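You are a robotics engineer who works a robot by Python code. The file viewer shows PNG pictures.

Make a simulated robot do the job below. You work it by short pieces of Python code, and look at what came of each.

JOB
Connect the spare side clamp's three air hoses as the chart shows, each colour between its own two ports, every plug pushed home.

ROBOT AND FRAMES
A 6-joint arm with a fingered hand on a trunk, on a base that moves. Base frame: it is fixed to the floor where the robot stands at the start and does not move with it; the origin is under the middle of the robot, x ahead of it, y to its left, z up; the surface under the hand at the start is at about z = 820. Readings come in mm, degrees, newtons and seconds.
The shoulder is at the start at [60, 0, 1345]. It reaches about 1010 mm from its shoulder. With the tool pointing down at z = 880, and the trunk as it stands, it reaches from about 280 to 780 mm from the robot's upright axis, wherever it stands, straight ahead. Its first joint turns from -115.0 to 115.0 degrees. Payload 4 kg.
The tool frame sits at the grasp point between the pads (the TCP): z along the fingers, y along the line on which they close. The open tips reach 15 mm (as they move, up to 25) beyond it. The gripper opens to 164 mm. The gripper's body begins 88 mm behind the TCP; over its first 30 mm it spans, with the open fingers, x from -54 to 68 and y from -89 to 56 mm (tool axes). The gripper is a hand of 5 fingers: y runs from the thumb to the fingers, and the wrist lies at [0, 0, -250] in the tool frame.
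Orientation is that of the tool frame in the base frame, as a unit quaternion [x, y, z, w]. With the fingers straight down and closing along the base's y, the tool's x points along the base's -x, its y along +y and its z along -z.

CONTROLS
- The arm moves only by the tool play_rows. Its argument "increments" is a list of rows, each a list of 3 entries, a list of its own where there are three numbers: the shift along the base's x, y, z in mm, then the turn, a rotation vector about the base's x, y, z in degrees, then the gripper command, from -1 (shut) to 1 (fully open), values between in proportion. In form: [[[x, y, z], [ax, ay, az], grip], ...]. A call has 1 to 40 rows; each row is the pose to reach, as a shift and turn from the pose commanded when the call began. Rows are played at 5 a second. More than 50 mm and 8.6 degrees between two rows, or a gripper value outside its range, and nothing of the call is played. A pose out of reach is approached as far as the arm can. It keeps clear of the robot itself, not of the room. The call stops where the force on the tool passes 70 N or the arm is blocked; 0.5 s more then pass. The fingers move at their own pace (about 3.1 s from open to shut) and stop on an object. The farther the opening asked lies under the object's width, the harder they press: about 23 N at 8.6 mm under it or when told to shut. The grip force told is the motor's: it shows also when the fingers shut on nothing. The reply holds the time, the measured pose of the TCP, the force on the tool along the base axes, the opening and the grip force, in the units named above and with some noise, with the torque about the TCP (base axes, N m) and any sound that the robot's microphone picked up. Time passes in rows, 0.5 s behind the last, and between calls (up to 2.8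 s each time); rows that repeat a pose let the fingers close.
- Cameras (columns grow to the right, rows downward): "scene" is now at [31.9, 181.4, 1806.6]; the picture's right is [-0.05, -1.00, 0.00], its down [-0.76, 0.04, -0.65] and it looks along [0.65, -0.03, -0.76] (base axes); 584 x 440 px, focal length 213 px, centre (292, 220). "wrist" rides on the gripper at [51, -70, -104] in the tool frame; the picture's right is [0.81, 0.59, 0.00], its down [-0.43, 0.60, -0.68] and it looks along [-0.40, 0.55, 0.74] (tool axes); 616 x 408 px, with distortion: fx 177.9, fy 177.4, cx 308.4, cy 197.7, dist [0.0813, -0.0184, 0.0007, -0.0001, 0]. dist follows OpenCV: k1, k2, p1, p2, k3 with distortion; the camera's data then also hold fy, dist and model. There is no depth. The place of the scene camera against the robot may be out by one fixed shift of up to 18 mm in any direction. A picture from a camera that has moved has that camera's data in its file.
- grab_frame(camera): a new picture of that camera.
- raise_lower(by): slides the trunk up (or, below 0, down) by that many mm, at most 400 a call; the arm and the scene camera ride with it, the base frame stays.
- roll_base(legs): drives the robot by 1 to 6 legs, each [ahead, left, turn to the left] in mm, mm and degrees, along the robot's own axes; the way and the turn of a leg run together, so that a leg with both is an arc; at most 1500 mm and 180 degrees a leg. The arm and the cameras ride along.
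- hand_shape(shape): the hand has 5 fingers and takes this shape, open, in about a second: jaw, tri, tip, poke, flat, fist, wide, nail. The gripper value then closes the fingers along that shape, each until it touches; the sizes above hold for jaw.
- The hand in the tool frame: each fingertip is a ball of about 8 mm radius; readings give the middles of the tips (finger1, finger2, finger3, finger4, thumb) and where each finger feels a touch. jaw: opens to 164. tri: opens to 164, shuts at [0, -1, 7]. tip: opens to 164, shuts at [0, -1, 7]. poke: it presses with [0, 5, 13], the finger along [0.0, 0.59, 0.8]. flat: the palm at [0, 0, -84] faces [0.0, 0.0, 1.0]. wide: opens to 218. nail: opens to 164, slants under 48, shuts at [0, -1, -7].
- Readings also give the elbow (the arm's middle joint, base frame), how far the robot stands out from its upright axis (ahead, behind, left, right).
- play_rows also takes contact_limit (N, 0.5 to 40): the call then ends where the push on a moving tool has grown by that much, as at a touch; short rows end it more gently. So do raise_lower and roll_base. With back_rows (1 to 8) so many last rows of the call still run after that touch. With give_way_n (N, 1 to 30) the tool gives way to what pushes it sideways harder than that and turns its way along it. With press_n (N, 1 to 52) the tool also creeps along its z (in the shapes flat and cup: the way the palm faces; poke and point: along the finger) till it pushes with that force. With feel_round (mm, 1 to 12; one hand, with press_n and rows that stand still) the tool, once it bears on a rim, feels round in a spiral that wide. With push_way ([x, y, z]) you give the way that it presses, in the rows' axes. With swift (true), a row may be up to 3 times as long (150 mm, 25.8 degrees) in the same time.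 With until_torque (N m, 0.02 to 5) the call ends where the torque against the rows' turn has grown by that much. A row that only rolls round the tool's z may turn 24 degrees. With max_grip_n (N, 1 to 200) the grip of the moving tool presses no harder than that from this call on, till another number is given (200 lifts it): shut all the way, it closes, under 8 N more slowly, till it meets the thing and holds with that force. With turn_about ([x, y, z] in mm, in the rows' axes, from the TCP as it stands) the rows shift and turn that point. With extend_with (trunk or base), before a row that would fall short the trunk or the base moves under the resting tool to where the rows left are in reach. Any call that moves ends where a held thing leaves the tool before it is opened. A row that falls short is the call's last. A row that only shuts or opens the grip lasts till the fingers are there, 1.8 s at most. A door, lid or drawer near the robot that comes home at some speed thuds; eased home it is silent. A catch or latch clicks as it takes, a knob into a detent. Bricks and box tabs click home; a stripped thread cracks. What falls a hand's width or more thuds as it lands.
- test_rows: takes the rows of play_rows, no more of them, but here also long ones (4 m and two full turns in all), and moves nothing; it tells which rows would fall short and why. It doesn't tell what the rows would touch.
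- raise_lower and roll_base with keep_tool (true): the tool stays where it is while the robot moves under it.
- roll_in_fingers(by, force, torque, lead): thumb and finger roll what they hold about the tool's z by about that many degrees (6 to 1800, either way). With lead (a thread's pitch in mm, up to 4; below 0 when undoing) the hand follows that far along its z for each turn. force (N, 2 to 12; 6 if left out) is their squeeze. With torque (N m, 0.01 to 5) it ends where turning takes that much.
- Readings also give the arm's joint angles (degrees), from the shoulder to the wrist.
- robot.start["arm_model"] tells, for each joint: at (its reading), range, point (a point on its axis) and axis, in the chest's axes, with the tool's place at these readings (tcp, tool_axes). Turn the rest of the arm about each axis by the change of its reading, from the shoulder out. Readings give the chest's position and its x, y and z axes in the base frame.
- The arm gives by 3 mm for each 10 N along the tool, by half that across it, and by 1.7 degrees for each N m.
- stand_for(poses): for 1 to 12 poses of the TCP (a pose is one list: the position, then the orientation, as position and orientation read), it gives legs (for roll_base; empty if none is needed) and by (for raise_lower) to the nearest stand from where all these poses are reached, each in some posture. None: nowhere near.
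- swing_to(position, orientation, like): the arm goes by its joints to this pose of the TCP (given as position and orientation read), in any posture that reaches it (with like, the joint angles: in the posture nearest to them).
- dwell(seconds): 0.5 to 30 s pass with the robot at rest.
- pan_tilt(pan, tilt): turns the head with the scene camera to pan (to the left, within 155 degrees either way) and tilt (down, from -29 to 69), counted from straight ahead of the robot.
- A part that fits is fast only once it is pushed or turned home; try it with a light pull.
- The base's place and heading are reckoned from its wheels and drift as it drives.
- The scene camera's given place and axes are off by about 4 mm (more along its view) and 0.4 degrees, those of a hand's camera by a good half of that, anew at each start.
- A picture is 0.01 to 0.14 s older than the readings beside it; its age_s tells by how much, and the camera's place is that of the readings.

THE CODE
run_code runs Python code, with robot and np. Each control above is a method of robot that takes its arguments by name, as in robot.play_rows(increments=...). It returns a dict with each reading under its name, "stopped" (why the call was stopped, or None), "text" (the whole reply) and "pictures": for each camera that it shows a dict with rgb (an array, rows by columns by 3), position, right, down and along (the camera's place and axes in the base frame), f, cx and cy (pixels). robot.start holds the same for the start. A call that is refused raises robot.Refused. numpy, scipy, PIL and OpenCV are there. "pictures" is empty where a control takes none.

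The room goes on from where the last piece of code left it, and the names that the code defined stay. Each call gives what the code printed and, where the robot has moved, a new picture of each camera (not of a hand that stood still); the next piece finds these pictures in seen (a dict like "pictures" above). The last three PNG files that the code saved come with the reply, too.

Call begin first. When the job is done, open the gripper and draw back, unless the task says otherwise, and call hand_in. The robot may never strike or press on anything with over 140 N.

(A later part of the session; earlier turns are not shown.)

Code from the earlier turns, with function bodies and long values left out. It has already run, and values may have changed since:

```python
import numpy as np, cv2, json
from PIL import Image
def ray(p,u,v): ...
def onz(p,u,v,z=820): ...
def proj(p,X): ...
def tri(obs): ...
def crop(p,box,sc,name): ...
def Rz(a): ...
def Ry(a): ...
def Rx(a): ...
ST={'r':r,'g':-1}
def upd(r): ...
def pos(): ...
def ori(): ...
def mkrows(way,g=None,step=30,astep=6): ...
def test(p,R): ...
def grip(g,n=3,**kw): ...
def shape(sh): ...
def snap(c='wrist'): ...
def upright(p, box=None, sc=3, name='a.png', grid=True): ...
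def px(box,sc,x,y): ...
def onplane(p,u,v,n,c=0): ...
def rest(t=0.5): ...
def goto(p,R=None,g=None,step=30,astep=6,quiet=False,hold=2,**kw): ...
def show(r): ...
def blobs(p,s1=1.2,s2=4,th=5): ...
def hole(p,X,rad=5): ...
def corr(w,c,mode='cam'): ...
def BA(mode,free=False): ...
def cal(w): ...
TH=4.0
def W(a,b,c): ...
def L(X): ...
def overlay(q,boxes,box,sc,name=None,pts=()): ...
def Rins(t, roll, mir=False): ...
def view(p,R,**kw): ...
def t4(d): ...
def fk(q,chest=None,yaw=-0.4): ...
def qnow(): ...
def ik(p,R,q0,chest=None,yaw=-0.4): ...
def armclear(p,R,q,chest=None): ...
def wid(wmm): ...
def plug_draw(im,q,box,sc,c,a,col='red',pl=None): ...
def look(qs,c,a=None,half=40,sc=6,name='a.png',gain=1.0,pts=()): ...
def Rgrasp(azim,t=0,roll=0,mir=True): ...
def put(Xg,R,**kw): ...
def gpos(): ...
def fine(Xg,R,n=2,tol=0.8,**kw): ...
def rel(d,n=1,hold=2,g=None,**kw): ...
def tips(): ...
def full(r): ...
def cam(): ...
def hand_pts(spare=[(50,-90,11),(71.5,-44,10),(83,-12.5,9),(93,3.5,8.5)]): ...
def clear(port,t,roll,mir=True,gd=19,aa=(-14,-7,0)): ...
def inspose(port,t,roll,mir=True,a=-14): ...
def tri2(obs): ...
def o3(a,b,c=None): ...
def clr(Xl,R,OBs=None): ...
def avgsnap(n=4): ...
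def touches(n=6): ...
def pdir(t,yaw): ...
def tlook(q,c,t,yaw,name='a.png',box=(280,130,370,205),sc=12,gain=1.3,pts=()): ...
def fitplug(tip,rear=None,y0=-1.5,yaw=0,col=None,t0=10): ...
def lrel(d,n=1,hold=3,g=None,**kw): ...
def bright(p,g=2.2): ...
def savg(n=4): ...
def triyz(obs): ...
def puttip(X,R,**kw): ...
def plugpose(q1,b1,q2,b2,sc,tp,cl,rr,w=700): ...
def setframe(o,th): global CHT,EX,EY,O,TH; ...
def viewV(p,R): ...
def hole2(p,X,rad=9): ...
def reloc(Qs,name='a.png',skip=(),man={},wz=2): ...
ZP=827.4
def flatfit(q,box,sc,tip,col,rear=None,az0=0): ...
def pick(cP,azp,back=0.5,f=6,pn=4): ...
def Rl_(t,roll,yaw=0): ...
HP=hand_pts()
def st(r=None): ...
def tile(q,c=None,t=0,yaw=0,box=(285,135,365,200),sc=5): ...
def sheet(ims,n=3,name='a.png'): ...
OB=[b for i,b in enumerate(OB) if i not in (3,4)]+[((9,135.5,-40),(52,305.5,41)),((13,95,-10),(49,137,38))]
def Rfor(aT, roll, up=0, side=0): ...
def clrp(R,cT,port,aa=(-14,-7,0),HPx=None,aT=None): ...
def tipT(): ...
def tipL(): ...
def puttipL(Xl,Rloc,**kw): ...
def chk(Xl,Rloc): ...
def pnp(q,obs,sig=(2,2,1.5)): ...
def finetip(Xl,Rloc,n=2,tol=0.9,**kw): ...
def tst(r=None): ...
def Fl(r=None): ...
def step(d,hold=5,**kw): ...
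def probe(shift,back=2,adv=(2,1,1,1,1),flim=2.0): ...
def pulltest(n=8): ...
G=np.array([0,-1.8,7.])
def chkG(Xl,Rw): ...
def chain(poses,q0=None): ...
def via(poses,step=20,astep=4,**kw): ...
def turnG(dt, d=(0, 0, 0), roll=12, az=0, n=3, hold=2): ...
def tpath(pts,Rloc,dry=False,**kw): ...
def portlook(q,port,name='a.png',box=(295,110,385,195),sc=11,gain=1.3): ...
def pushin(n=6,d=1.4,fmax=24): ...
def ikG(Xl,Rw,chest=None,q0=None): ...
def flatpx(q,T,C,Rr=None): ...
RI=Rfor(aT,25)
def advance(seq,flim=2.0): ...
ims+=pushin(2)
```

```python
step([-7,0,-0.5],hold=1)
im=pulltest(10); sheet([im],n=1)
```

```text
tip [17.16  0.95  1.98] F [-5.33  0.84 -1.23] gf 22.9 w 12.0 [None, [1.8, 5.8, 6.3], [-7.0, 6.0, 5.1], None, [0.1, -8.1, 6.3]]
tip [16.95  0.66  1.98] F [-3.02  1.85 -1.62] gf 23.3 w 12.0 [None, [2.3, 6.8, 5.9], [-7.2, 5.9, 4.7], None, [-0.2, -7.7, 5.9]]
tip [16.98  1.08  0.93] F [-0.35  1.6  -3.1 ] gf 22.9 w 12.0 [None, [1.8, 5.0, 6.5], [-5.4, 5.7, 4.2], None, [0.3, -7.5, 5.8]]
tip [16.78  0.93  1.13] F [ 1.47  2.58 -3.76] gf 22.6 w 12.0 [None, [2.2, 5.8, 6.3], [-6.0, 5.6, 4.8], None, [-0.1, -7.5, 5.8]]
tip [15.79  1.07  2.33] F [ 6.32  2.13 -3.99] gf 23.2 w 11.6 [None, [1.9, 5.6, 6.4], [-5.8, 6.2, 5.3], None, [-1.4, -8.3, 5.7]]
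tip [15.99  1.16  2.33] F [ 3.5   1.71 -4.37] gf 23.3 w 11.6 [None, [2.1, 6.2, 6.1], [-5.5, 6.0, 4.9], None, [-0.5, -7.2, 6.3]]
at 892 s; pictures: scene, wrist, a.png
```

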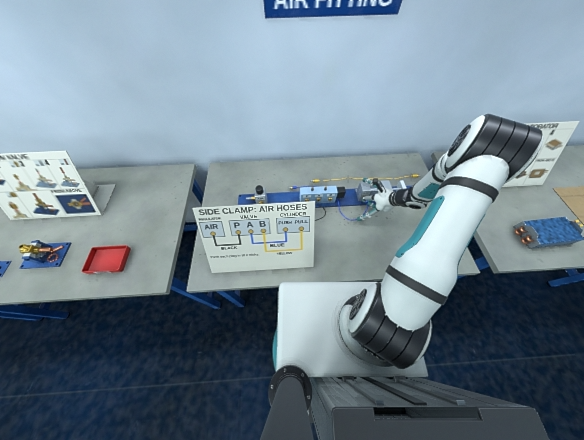

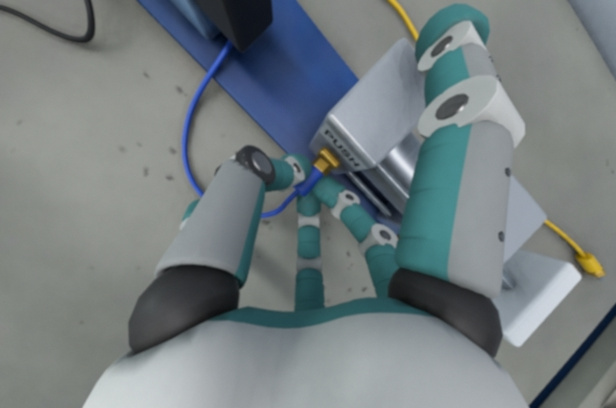

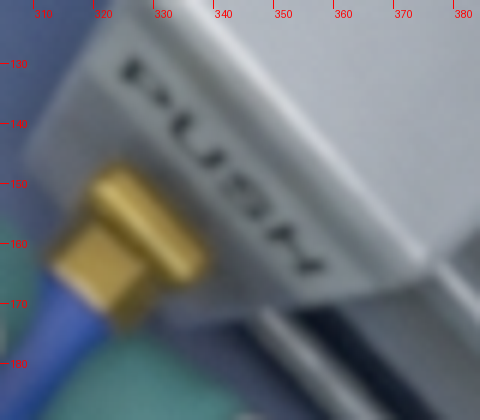

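```python
def release():
    grip(wid(18),n=5); st()
    d=Rz(TH).T@(-ori()[:,2])
    r=lrel(d*8+np.array([-2,0,0]),n=4,g=wid(22),contact_limit=4)
    if not r['stopped']: r=lrel(d*20+np.array([-3,0,5]),n=5,contact_limit=4)
    return not r['stopped']
if release():
    P1=[((-35,-10,110),Rz(TH)@RI),((20,100,150),Rl_(10,10,20)),((90,260,140),Rl_(0,0,65)),((125,335,110),Rgrasp(92,0))]
    chain(P1); grip(wid(28),n=1); via(P1,step=25,astep=5)
    rest(1); q=avgsnap(); Image.fromarray(q['rgb']).resize((1232,816),Image.BICUBIC).save('w.png')
```

```text
G [-16.59   1.08   2.1 ] F [-0.21  0.33 -0.17] w 17.6 gf 0.1 f1 [111.8, -37.2, -11.1] touch None  
G [-23.79  -3.94   9.  ] F [ 0.18 -0.26  0.02] w 20.6 gf 0.1 f1 [111.8, -37.2, -11.1] touch None  
G [-36.25 -10.25  30.1 ] F [-0.07 -0.01  0.22] w 20.6 gf 0.1 f1 [111.8, -37.2, -11.1] touch None  
[-35 -10 110] 249 0.0 [ 35.  37. 111.  66.  41.   4.] [99. 71. 73. 99. 81. 99.]
[ 20 100 150] 192 0.0 [12. 36. 96. 19. 48. 42.] [99. 99. 99. 99. 99. 99.]
[ 90 260 140] 181 0.0 [-9. 47. 76.  0. 57. 31.] [99. 96. 90. 71. 80. 99.]
[125 335 110] 184 0.0 [-15.  58.  61.   0.  61.  12.] [75. 99. 99. 69. 89. 99.]
G [-35.41  -8.6  110.16] F [ 0.19 -0.31 -0.8 ] w 27.0 gf 0.1 f1 [111.8, -37.2, -11.1] touch None  
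G [ 20.71  98.47 149.12] F [-0.81 -0.17 -0.3 ] w 27.0 gf 0.0 f1 [111.8, -37.2, -11.1] touch None  
G [ 89.5  260.33 138.7 ] F [-0.68  0.53  0.8 ] w 27.0 gf 0.0 f1 [111.8, -37.2, -11.1] touch None  
G [125.68 333.17 110.81] F [ 0.68 -0.43 -1.2 ] w 27.0 gf 0.0 f1 [111.8, -37.2, -11.1] touch None
at 908 s; pictures: scene, wrist, w.png
```

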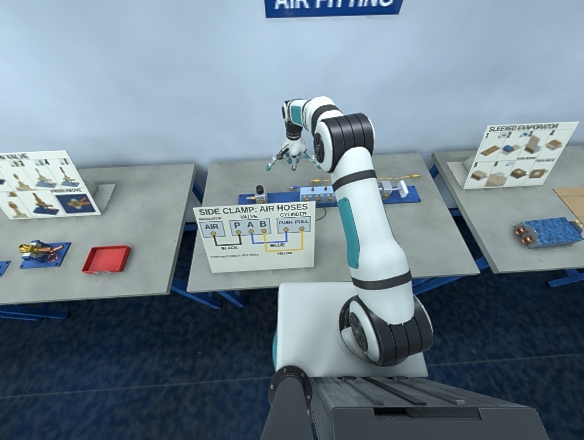

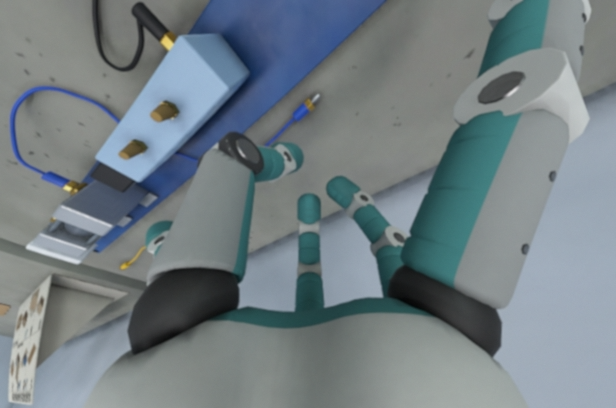

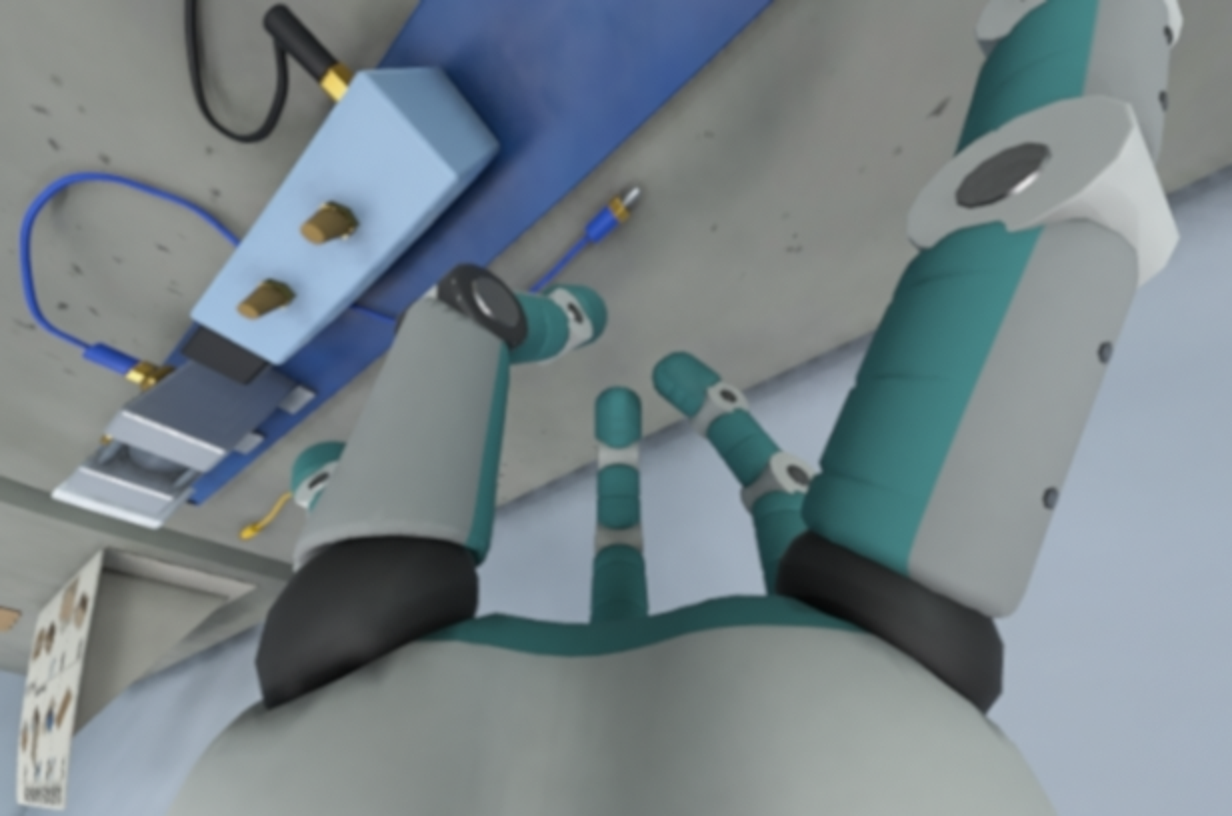

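```python
cP,azp=flatpx(q,(318.3,94.3),(309.3,104.3),(295.3,119.3))
look([q],cP,Rz(azp)[:,0],half=25,sc=14,gain=1.2)
for uv in [(386,0),(300,84),(240,138)]: print(L(onz(q,*uv,830)))
for az_ in (azp,azp-8,azp+8):
    Rg=Rgrasp(az_,0); print(az_,chkG(L(cP)+[0,0,0.6],Rg))
    for nm,X in [('f1open',(113,-37,-10.5)),('f4open',(-112,-37,-10.5)),('f1',(89,-29,5)),('f4',(-89,-29,5)),('cam',(51,-70,-104)),('thumb',(0,-22,6))]:
        print('   ',nm,L(cP+Rg@(np.array(X)-G)))
```

```text
c [796.67 422.57 827.4 ] [120.47 325.86 -43.1 ] az 100.2 res [-0.38  0.37 -0.22  0.08  0.65 -0.58]
box (281, 82) 
[ 90.46 452.42 -40.5 ]
[ 93.03 345.33 -40.5 ]
[ 93.61 230.01 -40.5 ]
100.23623076694471 (99, np.float64(0.0), array([-14.,  73.,  57.,   0.,  50.,   3.]), array([-7.,  1.,  1.,  2.,  1., 48.]))
    f1open [ 69.95 432.89 -25.6 ]
    f4open [101.13 210.06 -25.6 ]
    f1 [ 81.2  410.23 -41.1 ]
    f4 [105.87 233.94 -41.1 ]
    cam [ 45.86 366.91  67.9 ]
    thumb [100.47 323.06 -42.1 ]
92.23623076694471 (100, np.float64(0.0), array([-14.,  73.,  57.,   0.,  50.,  11.]), array([ 2.,  1.,  1.,  2.,  1., 57.]))
    f1open [ 85.34 438.88 -25.6 ]
    f4open [ 85.2  213.88 -25.6 ]
    f1 [ 93.32 414.87 -41.1 ]
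    f4 [ 93.22 236.87 -41.1 ]
    cam [ 52.3 376.9  67.9]
    thumb [100.27 325.87 -42.1 ]
108.23623076694471 (99, np.float64(0.0), array([-14.,  73.,  57.,   0.,  50.,  -5.]), array([-8.,  1.,  1.,  2.,  1., 39.]))
    f1open [ 55.55 424.81 -25.6 ]
    f4open [117.44 208.49 -25.6 ]
    f1 [ 69.84 403.94 -41.1 ]
    f4 [118.8  232.81 -41.1 ]
    cam [ 40.87 356.13  67.9 ]
    thumb [101.05 320.3  -42.1 ]
at 908 s; pictures: a.png
```

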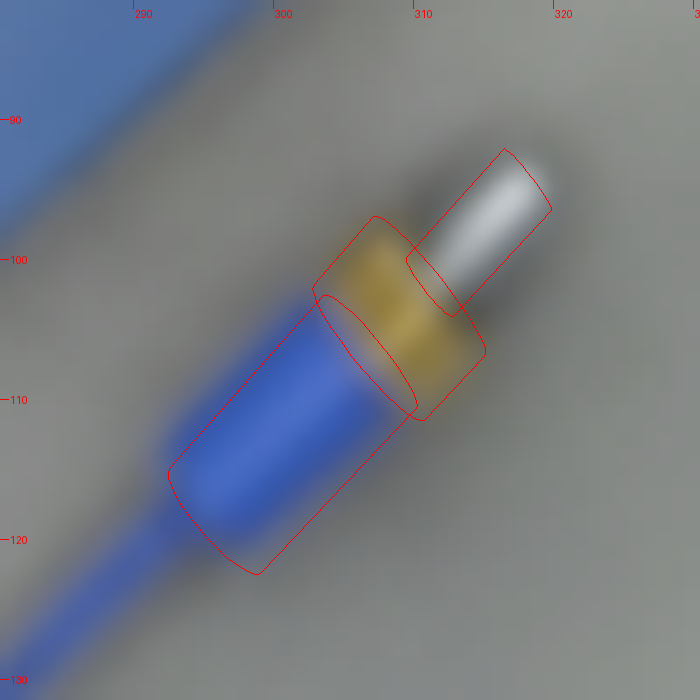

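```python
OBv=[OB[13],OB[3],OB[4],OB[7],OB[8]]
for az_ in (92,96,100): print(az_,clr(L(cP)+[0,0,0.6],Rz(-TH)@Rgrasp(az_,0),OBv).round(0))
print(HP[HP[:,4]==4][::4].round(0))
via([((121,326,20),Rgrasp(95,0))],step=20)
rest(0.8); q=avgsnap(); look([q],cP,Rz(azp)[:,0],half=30,sc=12,gain=1.2)
```

```text
92 [53. 79. 75. 33. 19. 57.]
96 [52. 79. 75. 39. 17. 53.]
100 [52. 78. 76. 45. 16. 48.]
[[  0. -48. -90.  11.   4.]
 [  0. -48. -72.  11.   4.]
 [  0. -49. -54.  10.   4.]
 [  0. -49. -41.  10.   4.]
 [  0. -42. -31.  10.   4.]
 [  0. -36. -21.   9.   4.]
 [  0. -31. -13.   9.   4.]
 [  0. -25.  -6.   9.   4.]
 [  0. -19.   0.   9.   4.]]
G [119.24 326.47  19.7 ] F [ 0.1 -0.1 -0.1] w 27.0 gf 0.0 f1 [111.8, -37.2, -11.1] touch None  
box (285, 106)
at 910 s; pictures: scene, wrist, a.png
```

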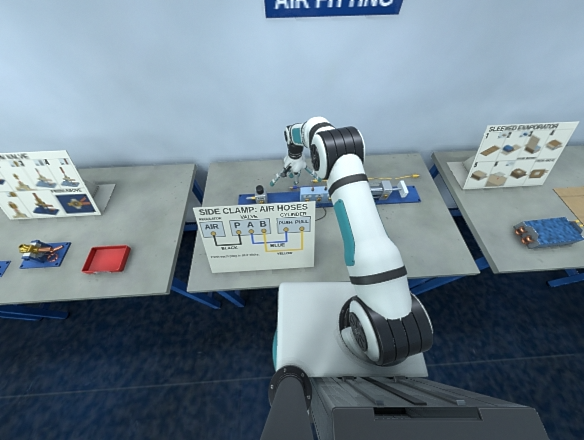

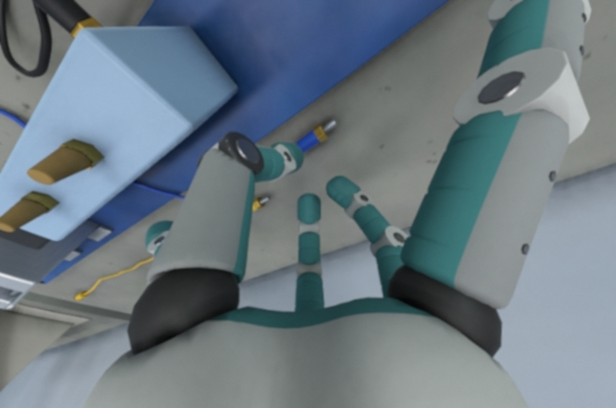

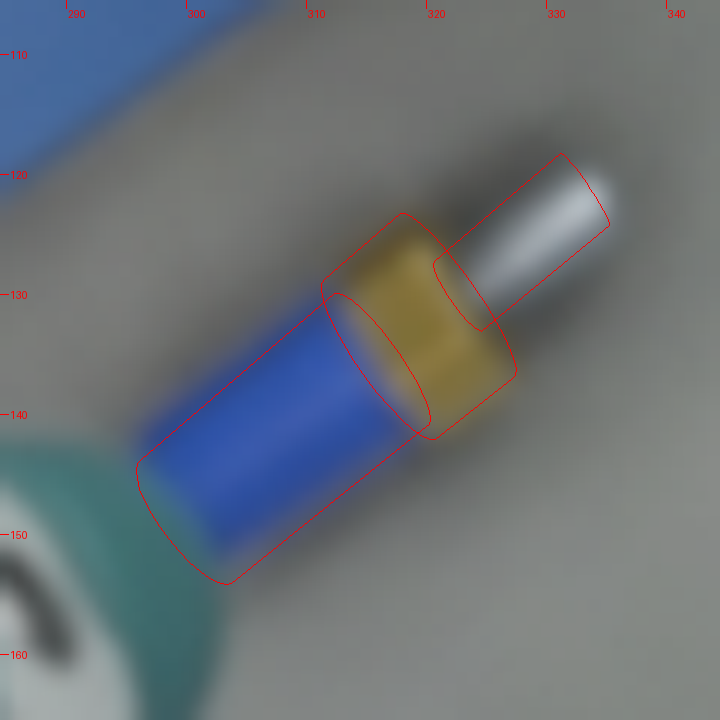

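```python
cP,azp=flatpx(q,(334,121.2),(319.5,132.8))
for z in (830,826): print([L(onz(q,*uv,z)) for uv in [(305.5,106),(285,122.5),(450,0)]])
grip(wid(24),n=3)
fine([cP[0]+1,cP[1],845],Rgrasp(97,0)); q=avgsnap(); print(ST['r']['fingertips'])
look([q],cP,Rz(azp)[:,0],half=40,sc=10,gain=1.2,pts=[[*gpos()[:2],ZP],[*tips()[4][:2],ZP]])
```

```text
c [796.19 423.15 827.4 ] [120.01 326.45 -43.1 ] az 99.0 res [-0.44  0.31  0.46 -0.37]
[array([ 90.35, 342.9 , -40.5 ]), array([ 91.52, 319.19, -40.5 ]), array([ 91.08, 450.16, -40.5 ])]
[array([ 91.28, 342.23, -44.5 ]), array([ 92.47, 317.96, -44.5 ]), array([ 92.02, 452.01, -44.5 ])]
fine err [-0.   -1.77  1.21] ang [0.07 0.25 0.13]
[[113.3, -37.2, -11.3], [12.0, 15.9, 7.1], [-11.5, 16.9, 5.6], [-112.3, -36.5, -10.4], [0.0, -19.5, 7.1]]
box (278, 117)
at 914 s; pictures: scene, wrist, a.png
```

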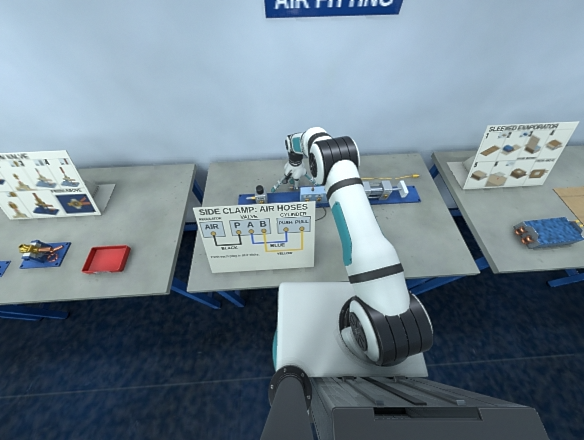

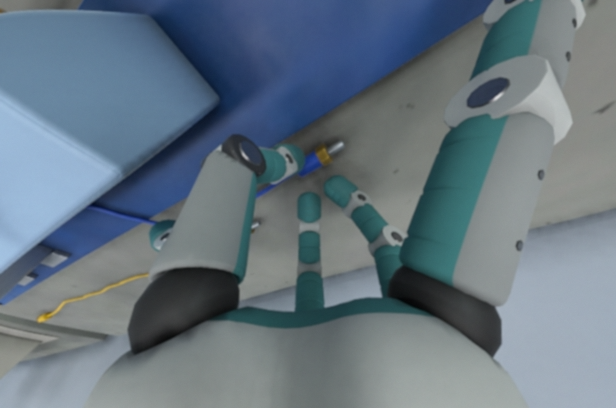

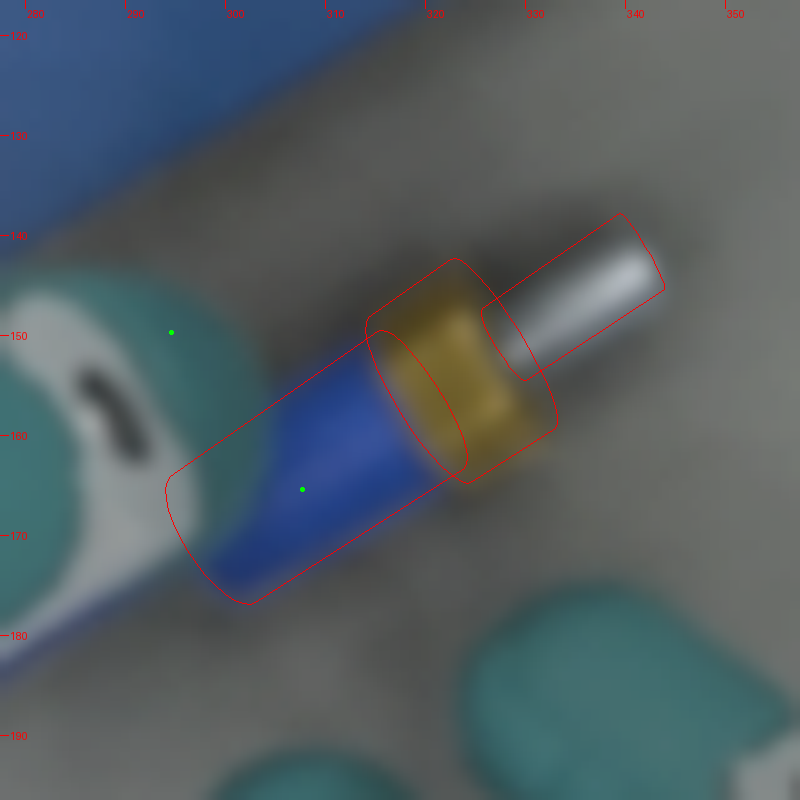

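```python
X=cP+np.array([0.8,-1.0,0]); Rg=Rgrasp(97,0)
fine([X[0],X[1],838],Rg)
r=rel([0,0,-12],n=10,contact_limit=2.5); print(gpos()-X,ST['r']['fingertips'])
r=upd(robot.play_rows(increments=[[[0,0,0],[0,0,0],-1]]*10,press_n=3,max_grip_n=1.6)); ST['g']=-1; full(r)
q=avgsnap(); tlook(q,(0.8,-1.5,8.7),0,0)
```

```text
fine err [-0.45 -0.27  0.49] ang [ 0.01 -0.16  0.06]
t 918.7 pos [797.8, 424.5, 835.7] F [-0.1, -0.4, 0.7] T [-0.02, -0.06, -0.01] w 24.9 gf 0.1 q [-14.4, 71.5, 0.0, 58.6, 0.1, 49.5, 6.0] STOP stopped in row 11: the force on the tool changed by as much as was asked; the commanded pose now lies on the row's line, as far along as the tool got
   >> touch: [-, [11.2, 14.0, 15.7], -, -, [-1.1, -21.0, 15.8]]
   >> stopped in row 11: the force on the tool changed by as much as was asked; the commanded pose now lies on the row's line, as far along as the tool got
[-0.95  2.13  1.29] [[113.3, -37.2, -11.3], [12.0, 15.9, 7.1], [-11.5, 16.9, 5.6], [-112.3, -36.5, -10.4], [-0.7, -20.1, 6.2]]
time: 921.2 | position: [797.5, 423.3, 835.3] | mean force: [-0.51, -0.13, 3.45] | torque: [-0.03, 0.07, 0.0] | gripper_width: 11.7 | finger_force: 1.5 | fingertips: [[109.6, -35.4, -7.9], [7.6, 11.1, 7.4], [-7.8, 11.8, 6.9], [-105.0, -34.5, -3.8], [0.3, -15.6, 6.1]] | touch: [-, [9.8, 6.7, 8.5], [-7.4, 5.6, 7.9], -, [0.1, -13.8, 12.0]] | joint angles: [-14.4, 71.5, 0.0, 58.6, 0.1, 49.6, 6.0]
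at 921 s; pictures: scene, wrist, a.png
```

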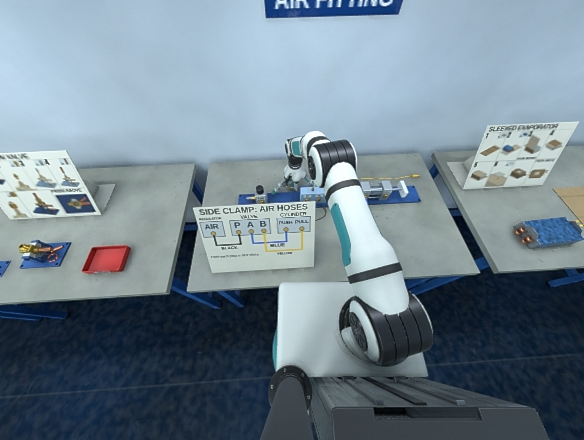

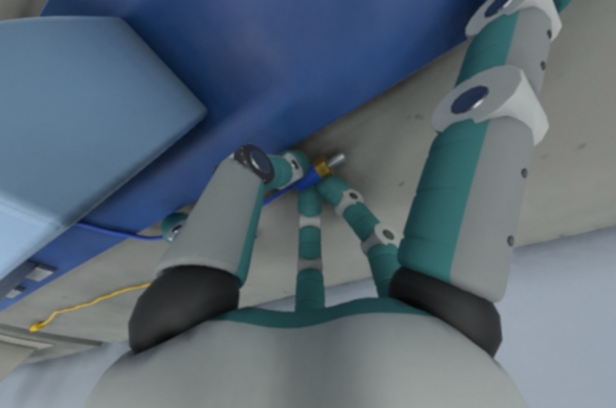

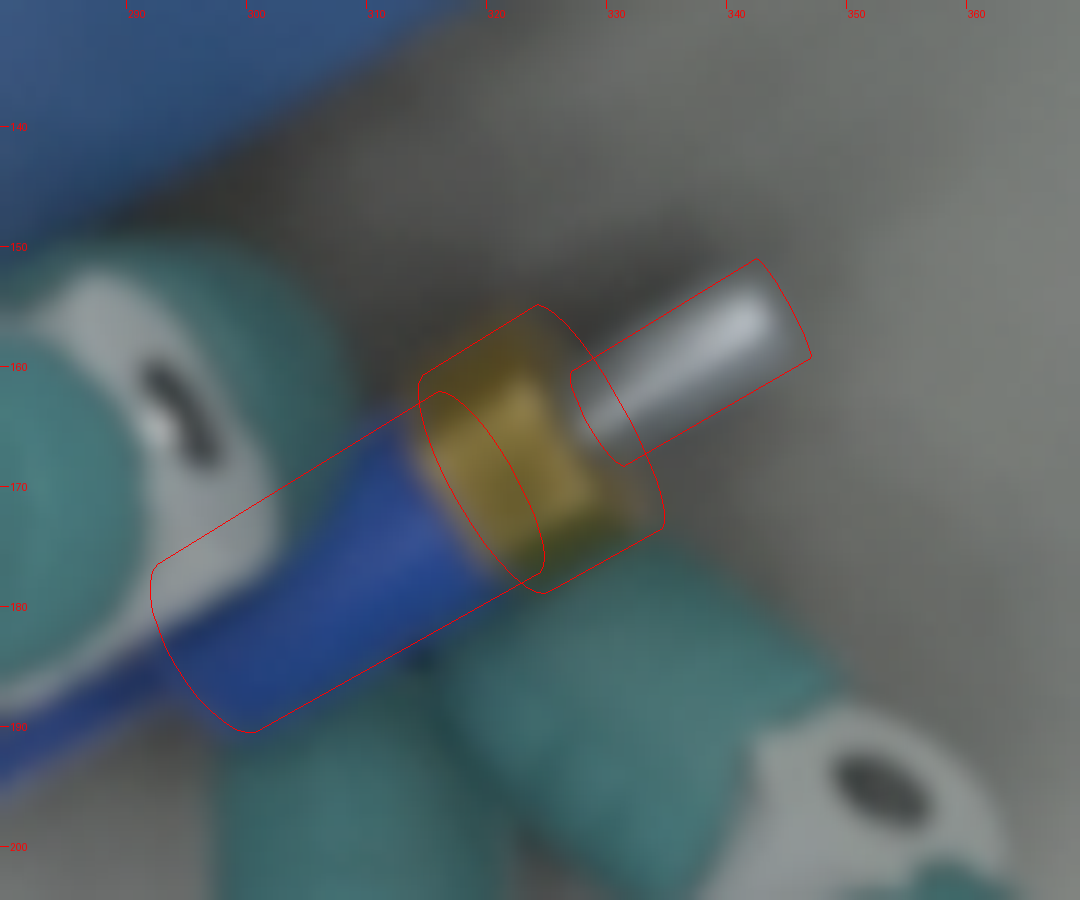

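```python
rel([0,0,14],n=5); grip(-1,n=7,max_grip_n=6); st()
q=avgsnap(); tlook(q,(-0.3,-1.5,8.7),0,0); print(touches(4),ST['r']['fingertips'])
```

```text
t 922.7 pos [798.3, 424.0, 850.5] F [-0.06, 0.16, -0.02] T [0.02, 0.0, -0.01] w 11.5 gf 1.7 q [-14.4, 69.8, 0.0, 59.8, 0.1, 50.1, 6.0] STOP None
   >> touch: [-, [7.5, 7.1, 9.1], [-7.0, 4.9, 8.0], -, [0.0, -9.2, 8.0]]
G [120.28 327.07 -27.11] F [-0.01 -0.09 -0.27] w 11.5 gf 5.8 f1 [89.8, -30.6, 5.1] touch [None, [7.0, 4.7, 7.4], [-6.3, 5.0, 8.4], None, [-0.3, -9.0, 7.4]]  
[[ 7.12  4.93  7.93]
 [-6.97  5.12  8.2 ]
 [ 0.15 -9.52  8.18]] [[89.2, -28.5, 4.4], [6.8, 9.6, 5.6], [-8.1, 10.8, 6.5], [-89.9, -29.3, 6.0], [0.1, -13.7, 6.5]]
at 927 s; pictures: scene, wrist, a.png
```

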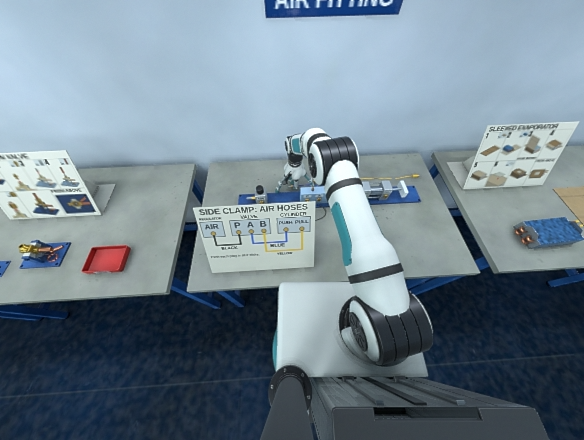

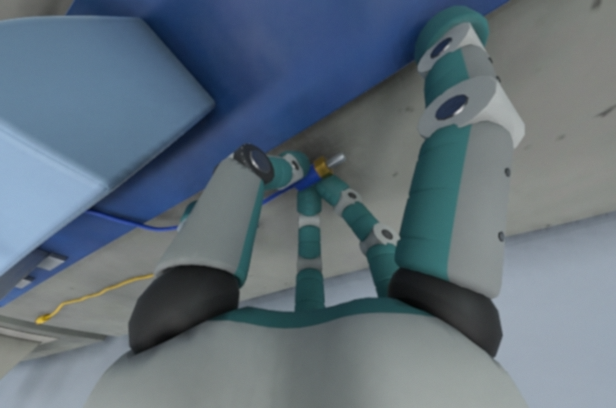

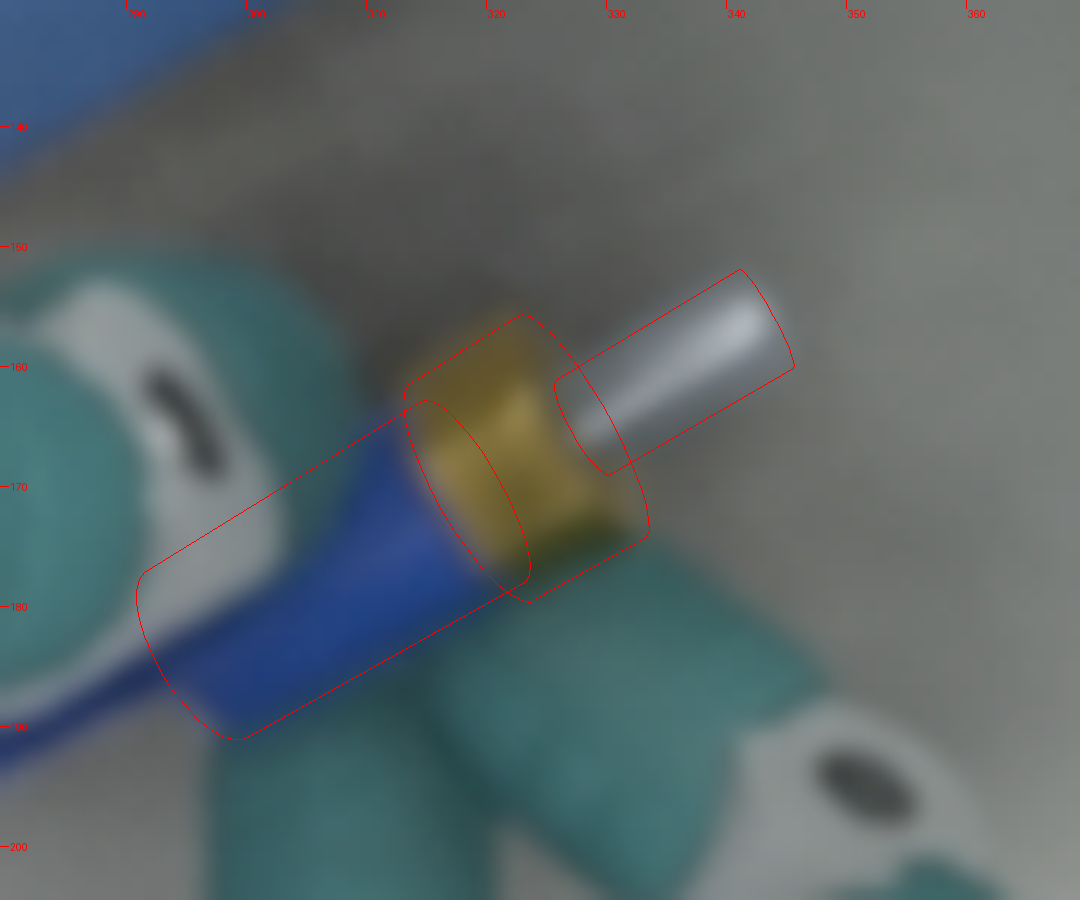

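```python
cT=np.array([-0.3,-1.5,8.5]); aT=pdir(0,0)
P1=[((135,310,40),Rgrasp(95,0)),((145,240,110),Rgrasp(80,0)),((130,100,170),Rl_(5,0,45)),((90,10,250),Rl_(15,0,20)),((40,-30,320),Rl_(25,0,10)),((0,-40,380),Rl_(30,0,0))]
P2=[((-90,20,330),Rl_(20,0,0)),((-130,90,230),Rl_(8,8,0)),((-80,160,140),Rl_(5,12,0)),((39,190.7,95),Rl_(8,12))]
chain(P1+P2)
```

```text
[135 310  40] 153 0.0 [-13.  65.  58.   0.  57.   7.] [73. 84. 84. 52. 46. 99.]
[145 240 110] 203 0.0 [-7. 59. 59.  0. 62. 16.] [99. 99. 99. 75. 94. 99.]
[130 100 170] 263 0.0 [ 6. 50. 66.  5. 61. 33.] [99. 99. 99. 99. 99. 99.]
[ 90  10 250] 295 0.0 [17. 35. 81. 12. 53. 44.] [99. 99. 99. 99. 99. 99.]
[ 40 -30 320] 305 0.0 [24. 21. 95. 21. 46. 41.] [99. 99. 99. 99. 99. 99.]
[  0 -40 380] 307 0.0 [ 26.   9. 103.  21.  44.  48.] [99. 99. 99. 99. 99. 99.]
[-90  20 330] 232 0.0 [ 22.  -0. 118.  12.  45.  57.] [99. 99. 99. 99. 99. 99.]
[-130   90  230] 145 0.0 [ 17.   7. 124.  15.  45.  60.] [99. 99. 99. 99. 99. 99.]
[-80 160 140] 77 0.0 [  8.  23. 118.  21.  38.  62.] [86. 99. 99. 99. 99. 99.]
[ 39. 191.  95.] 143 0.0 [ 3. 40. 98. 21. 37. 68.] [92. 26. 22. 69. 27. 99.]
at 927 s; pictures: none, as the robot has not moved
```

```python
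def scrop(name='s.png',box=(200,120,450,260)):
    s=savg(); Image.fromarray(s['rgb']).crop(box).resize(((box[2]-box[0])*5,(box[3]-box[1])*5),Image.BICUBIC).save(name); return s
via(P1[:5],step=15)
rest(0.8); st(); q=avgsnap(); s=scrop(box=(250,70,470,250)); tlook(q,cT,0,0)
```

```text
G [135.42 310.1   39.1 ] F [-0.21 -0.29 -0.1 ] w 11.8 gf 5.8 f1 [89.2, -28.5, 4.4] touch [None, [7.7, 4.0, 8.1], [-6.4, 5.2, 8.3], None, [-0.5, -9.5, 8.3]]  
G [143.51 238.95 110.1 ] F [-0.39  0.32 -0.1 ] w 11.7 gf 5.8 f1 [89.2, -28.5, 4.4] touch [None, [8.3, 4.7, 7.5], [-6.6, 5.0, 8.0], None, [0.3, -9.1, 7.8]]  
G [133.58 101.03 170.42] F [ 0.01  0.2  -0.5 ] w 11.7 gf 6.1 f1 [89.2, -28.5, 4.4] touch [None, [8.1, 3.9, 7.4], [-7.2, 5.0, 7.9], None, [0.7, -8.3, 7.6]]  
G [ 87.11  11.24 248.75] F [-0.98  0.54 -1.  ] w 11.8 gf 5.5 f1 [89.2, -28.5, 4.4] touch [None, [6.6, 4.4, 8.4], [-8.3, 4.0, 7.3], None, [-0.7, -9.6, 7.7]]  
G [ 38.3  -31.46 322.76] F [ 0.61  0.18 -0.9 ] w 10.7 gf 5.8 f1 [89.2, -28.5, 4.4] touch [None, [8.7, 6.0, 6.9], [-6.8, 4.0, 8.2], None, [-0.5, -8.8, 8.5]]  
G [ 39.39 -31.4  321.45] F [-0.06 -0.05 -0.32] w 10.7 gf 6.3 f1 [89.2, -28.5, 4.4] touch [None, [8.1, 5.2, 8.2], [-7.4, 4.8, 8.2], None, [0.3, -9.4, 7.5]]
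at 939 s; pictures: scene, wrist, s.png, a.png
```

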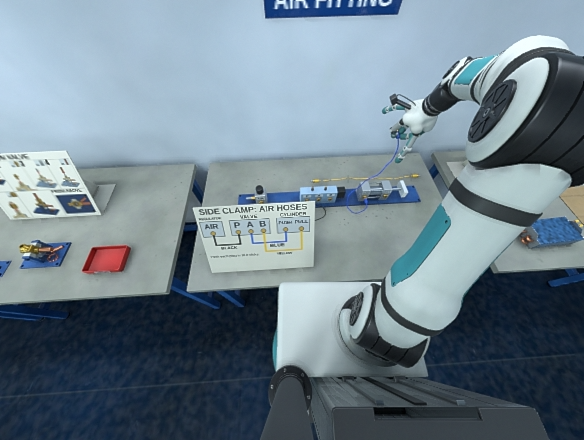

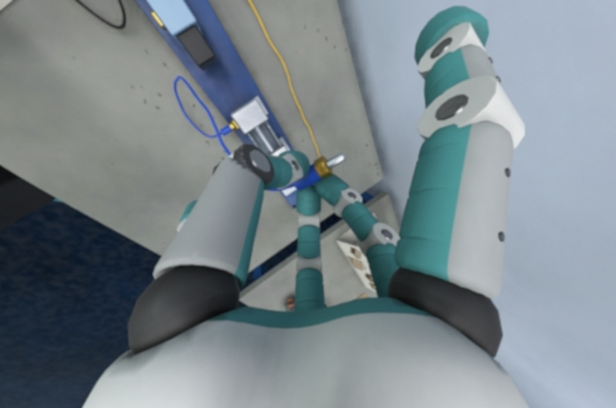

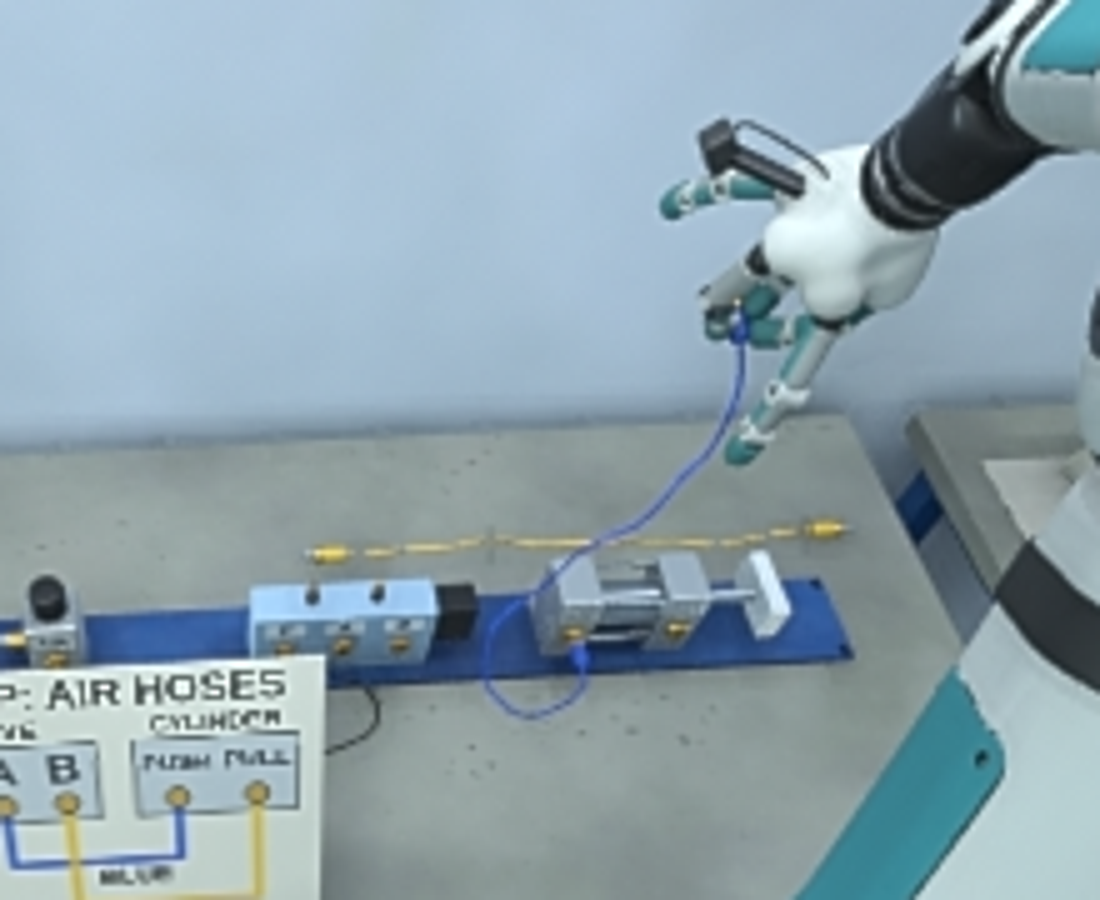

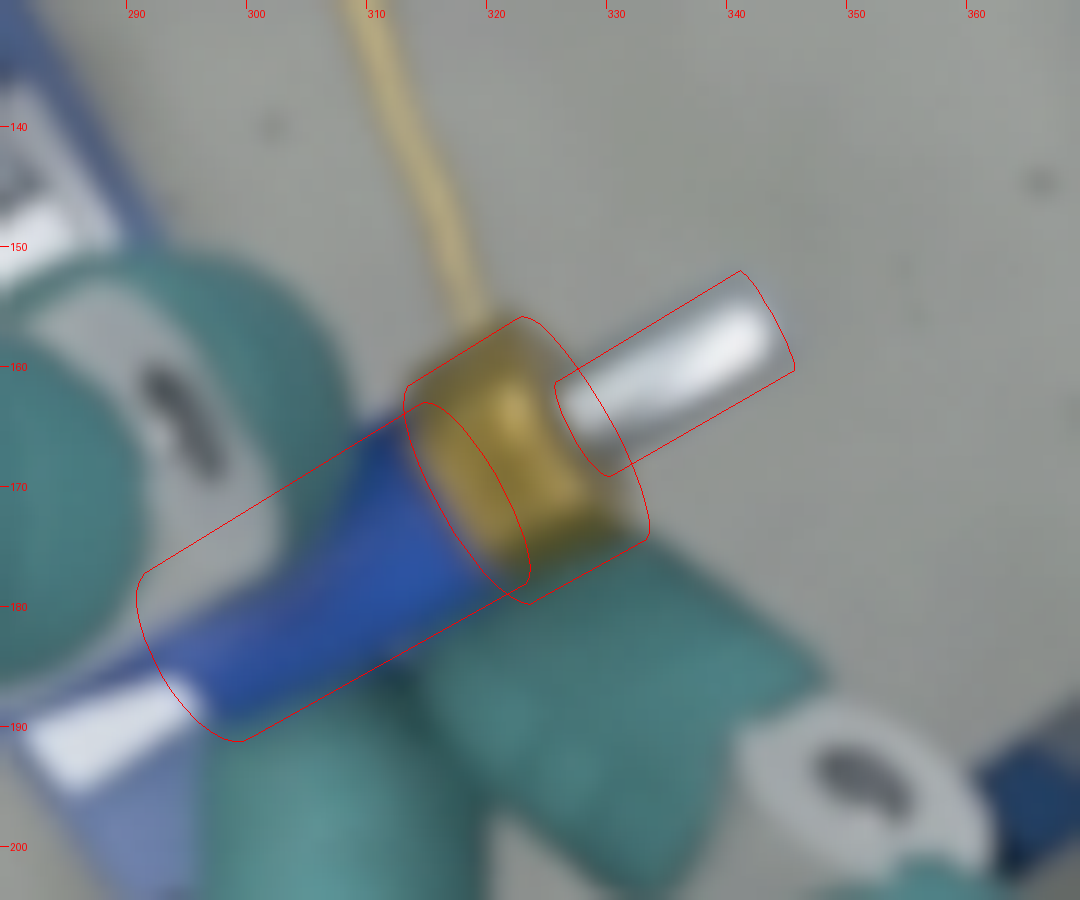

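```python
P2=[((-90,10,310),Rl_(15,0,0)),((-170,70,210),Rl_(3,8,0)),((-100,150,140),Rl_(3,12,0)),((39,190.7,95),Rl_(8,12))]
chain(P2); via(P2,step=18)
rest(0.8); q=avgsnap(); s=scrop(); tlook(q,cT,0,0); print(qnow())
```

```text
[-90  10 310] 237 0.0 [ 22.   4. 115.   9.  47.  59.] [99. 99. 99. 99. 99. 99.]
[-170   70  210] 158 0.0 [ 21.   8. 127.  12.  47.  58.] [99. 99. 99. 99. 99. 99.]
[-100  150  140] 85 0.0 [ 10.  22. 120.  20.  39.  62.] [90. 99. 99. 99. 99. 99.]
[ 39. 191.  95.] 143 0.0 [ 3. 40. 98. 21. 37. 68.] [92. 26. 22. 69. 27. 99.]
G [-88.15   9.34 307.94] F [ 0.1 -0.1  0.6] w 10.7 gf 6.0 f1 [89.2, -28.5, 4.4] touch [None, [8.7, 5.4, 7.3], [-7.5, 4.1, 7.6], None, [0.3, -8.7, 8.4]]  
G [-170.83   72.09  210.73] F [-0.49  0.22 -0.1 ] w 12.1 gf 6.1 f1 [89.2, -28.5, 4.4] touch [None, [6.9, 3.7, 8.0], [-7.4, 5.3, 7.3], None, [0.1, -9.2, 7.9]]  
G [-100.02  148.82  142.04] F [ 0.44  1.08 -0.5 ] w 12.2 gf 6.0 f1 [89.2, -28.5, 4.4] touch [None, [7.9, 3.8, 7.2], [-6.5, 4.1, 6.4], None, [0.4, -8.5, 7.3]]  
G [ 37.62 192.59  94.09] F [-0.72 -0.57  0.1 ] w 10.7 gf 5.6 f1 [89.2, -28.5, 4.4] touch [None, [6.7, 3.7, 8.1], [-6.5, 5.1, 8.5], None, [0.2, -9.2, 8.5]]  
[ 2.8 39.6 98.7 21.5 36.6 67.7]
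at 949 s; pictures: scene, wrist, s.png, a.png
```

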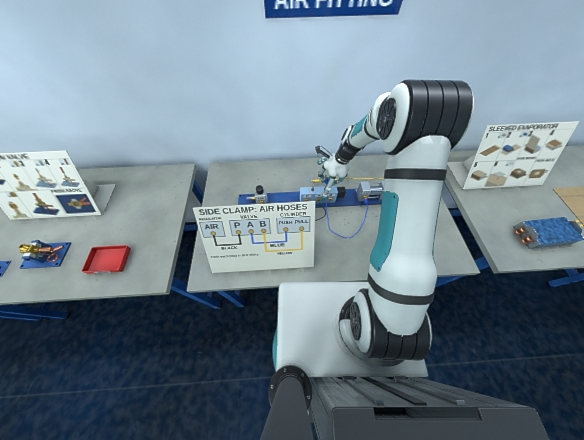

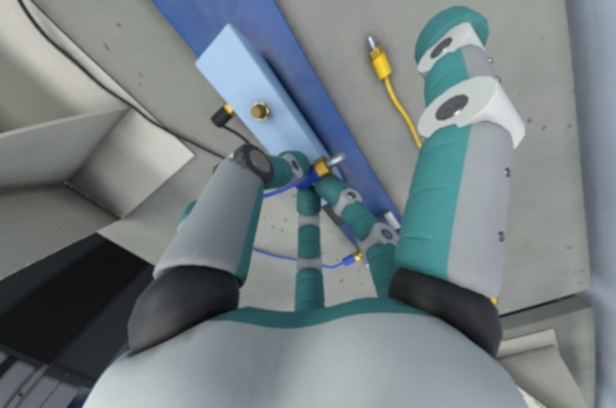

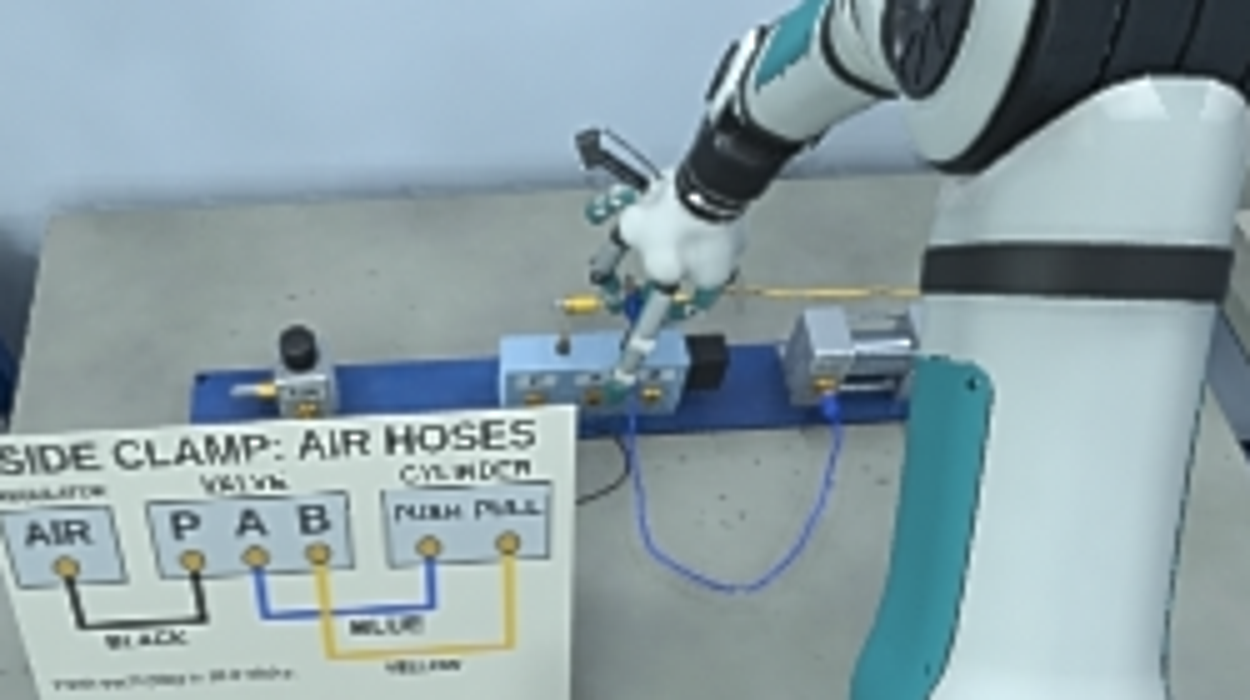

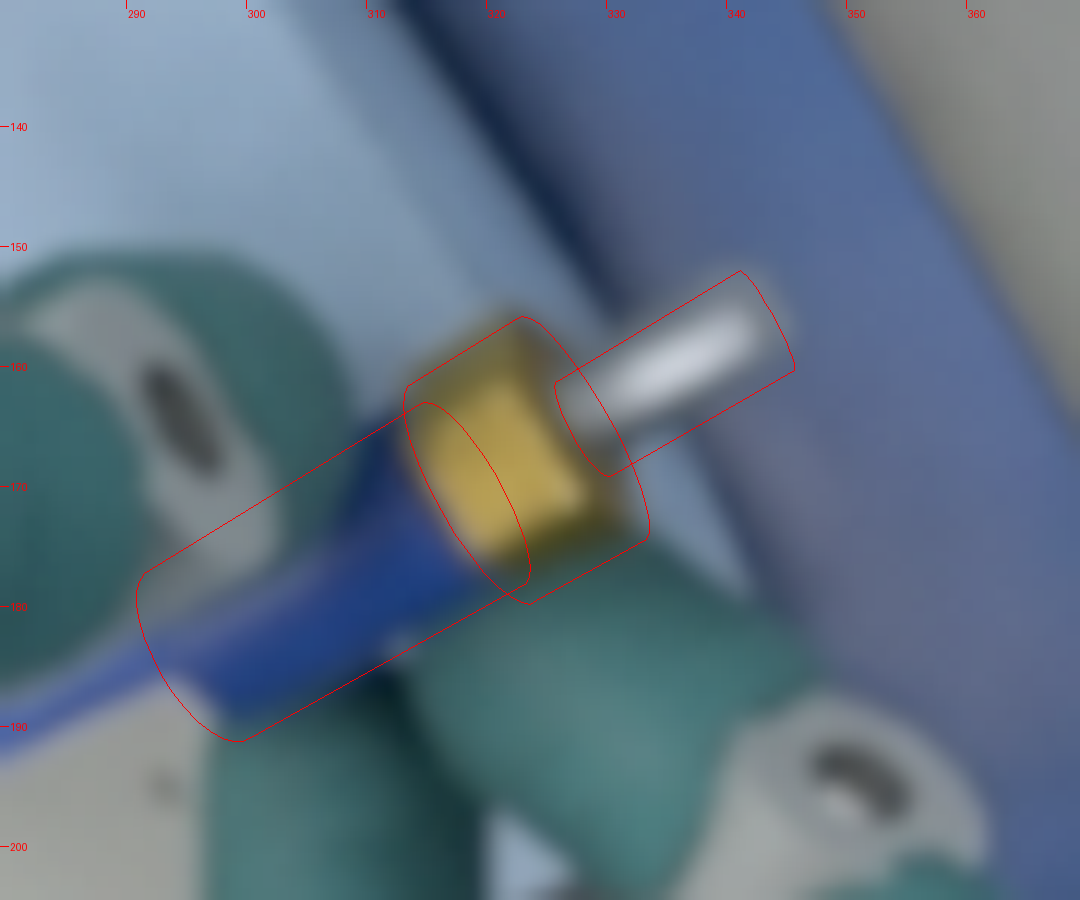

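```python
def pivot1(Ga=39):
    fine(W(Ga,190.7,78.5),Rl_(10,12))
    r=lrel([0,0,-8],n=8,hold=1,contact_limit=1.5); rest(0.6); st()
    ims=[tile(snap(),cT,0,0)]
    for f in (4,3): grip(-1,n=4,max_grip_n=f)
    rest(0.5); st(); ims.append(tile(snap(),cT,0,0))
    for dt,d in [(4,(0,0,-1.3)),(4,(0,0,-1.0))]:
        turnG(dt,d); ims.append(tile(snap(),cT,10,0))
    sheet(ims,n=2)
pivot1(39.5)
```

```text
fine err [ 0.12 -0.26  0.03] ang [0.12 0.41 0.11]
G [ 40.64 188.69  74.03] F [0.03 0.7  0.9 ] w 12.3 gf 5.4 f1 [89.2, -28.5, 4.4] touch [None, [6.9, 3.3, 6.6], [-6.7, 4.8, 7.1], None, [0.1, -8.7, 7.9]] STOP stopped in row 6: the force on the tool changed by as much as was asked; the commanded pose now lies on the row's line, as far along as the tool got
G [ 40.64 188.69  74.03] F [ 0.19 -0.2   0.83] w 12.3 gf 6.0 f1 [89.2, -28.5, 4.4] touch [None, [7.2, 4.0, 6.9], [-7.0, 4.3, 7.0], None, [-0.6, -8.8, 8.3]]  
G [ 40.64 188.69  74.13] F [-0.27  0.38  0.88] w 12.9 gf 3.2 f1 [100.3, -33.1, -1.2] touch [None, [8.3, 3.9, 7.9], [-7.5, 4.8, 7.3], None, [0.0, -9.4, 7.4]]  
G [ 40.9  188.26  72.61] F [0.23 0.8  2.38] w 12.5 gf 2.8 f1 [100.9, -32.6, -1.6] touch [None, [8.4, 4.3, 8.1], [-6.9, 3.8, 7.6], None, [0.1, -9.7, 6.9]]  
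G [ 39.69 188.63  71.56] F [0.16 0.76 2.76] w 12.3 gf 3.1 f1 [100.9, -32.6, -1.6] touch [None, [8.2, 4.6, 8.3], [-7.3, 4.2, 5.5], None, [-0.3, -9.1, 7.6]]
at 959 s; pictures: scene, wrist, a.png
```

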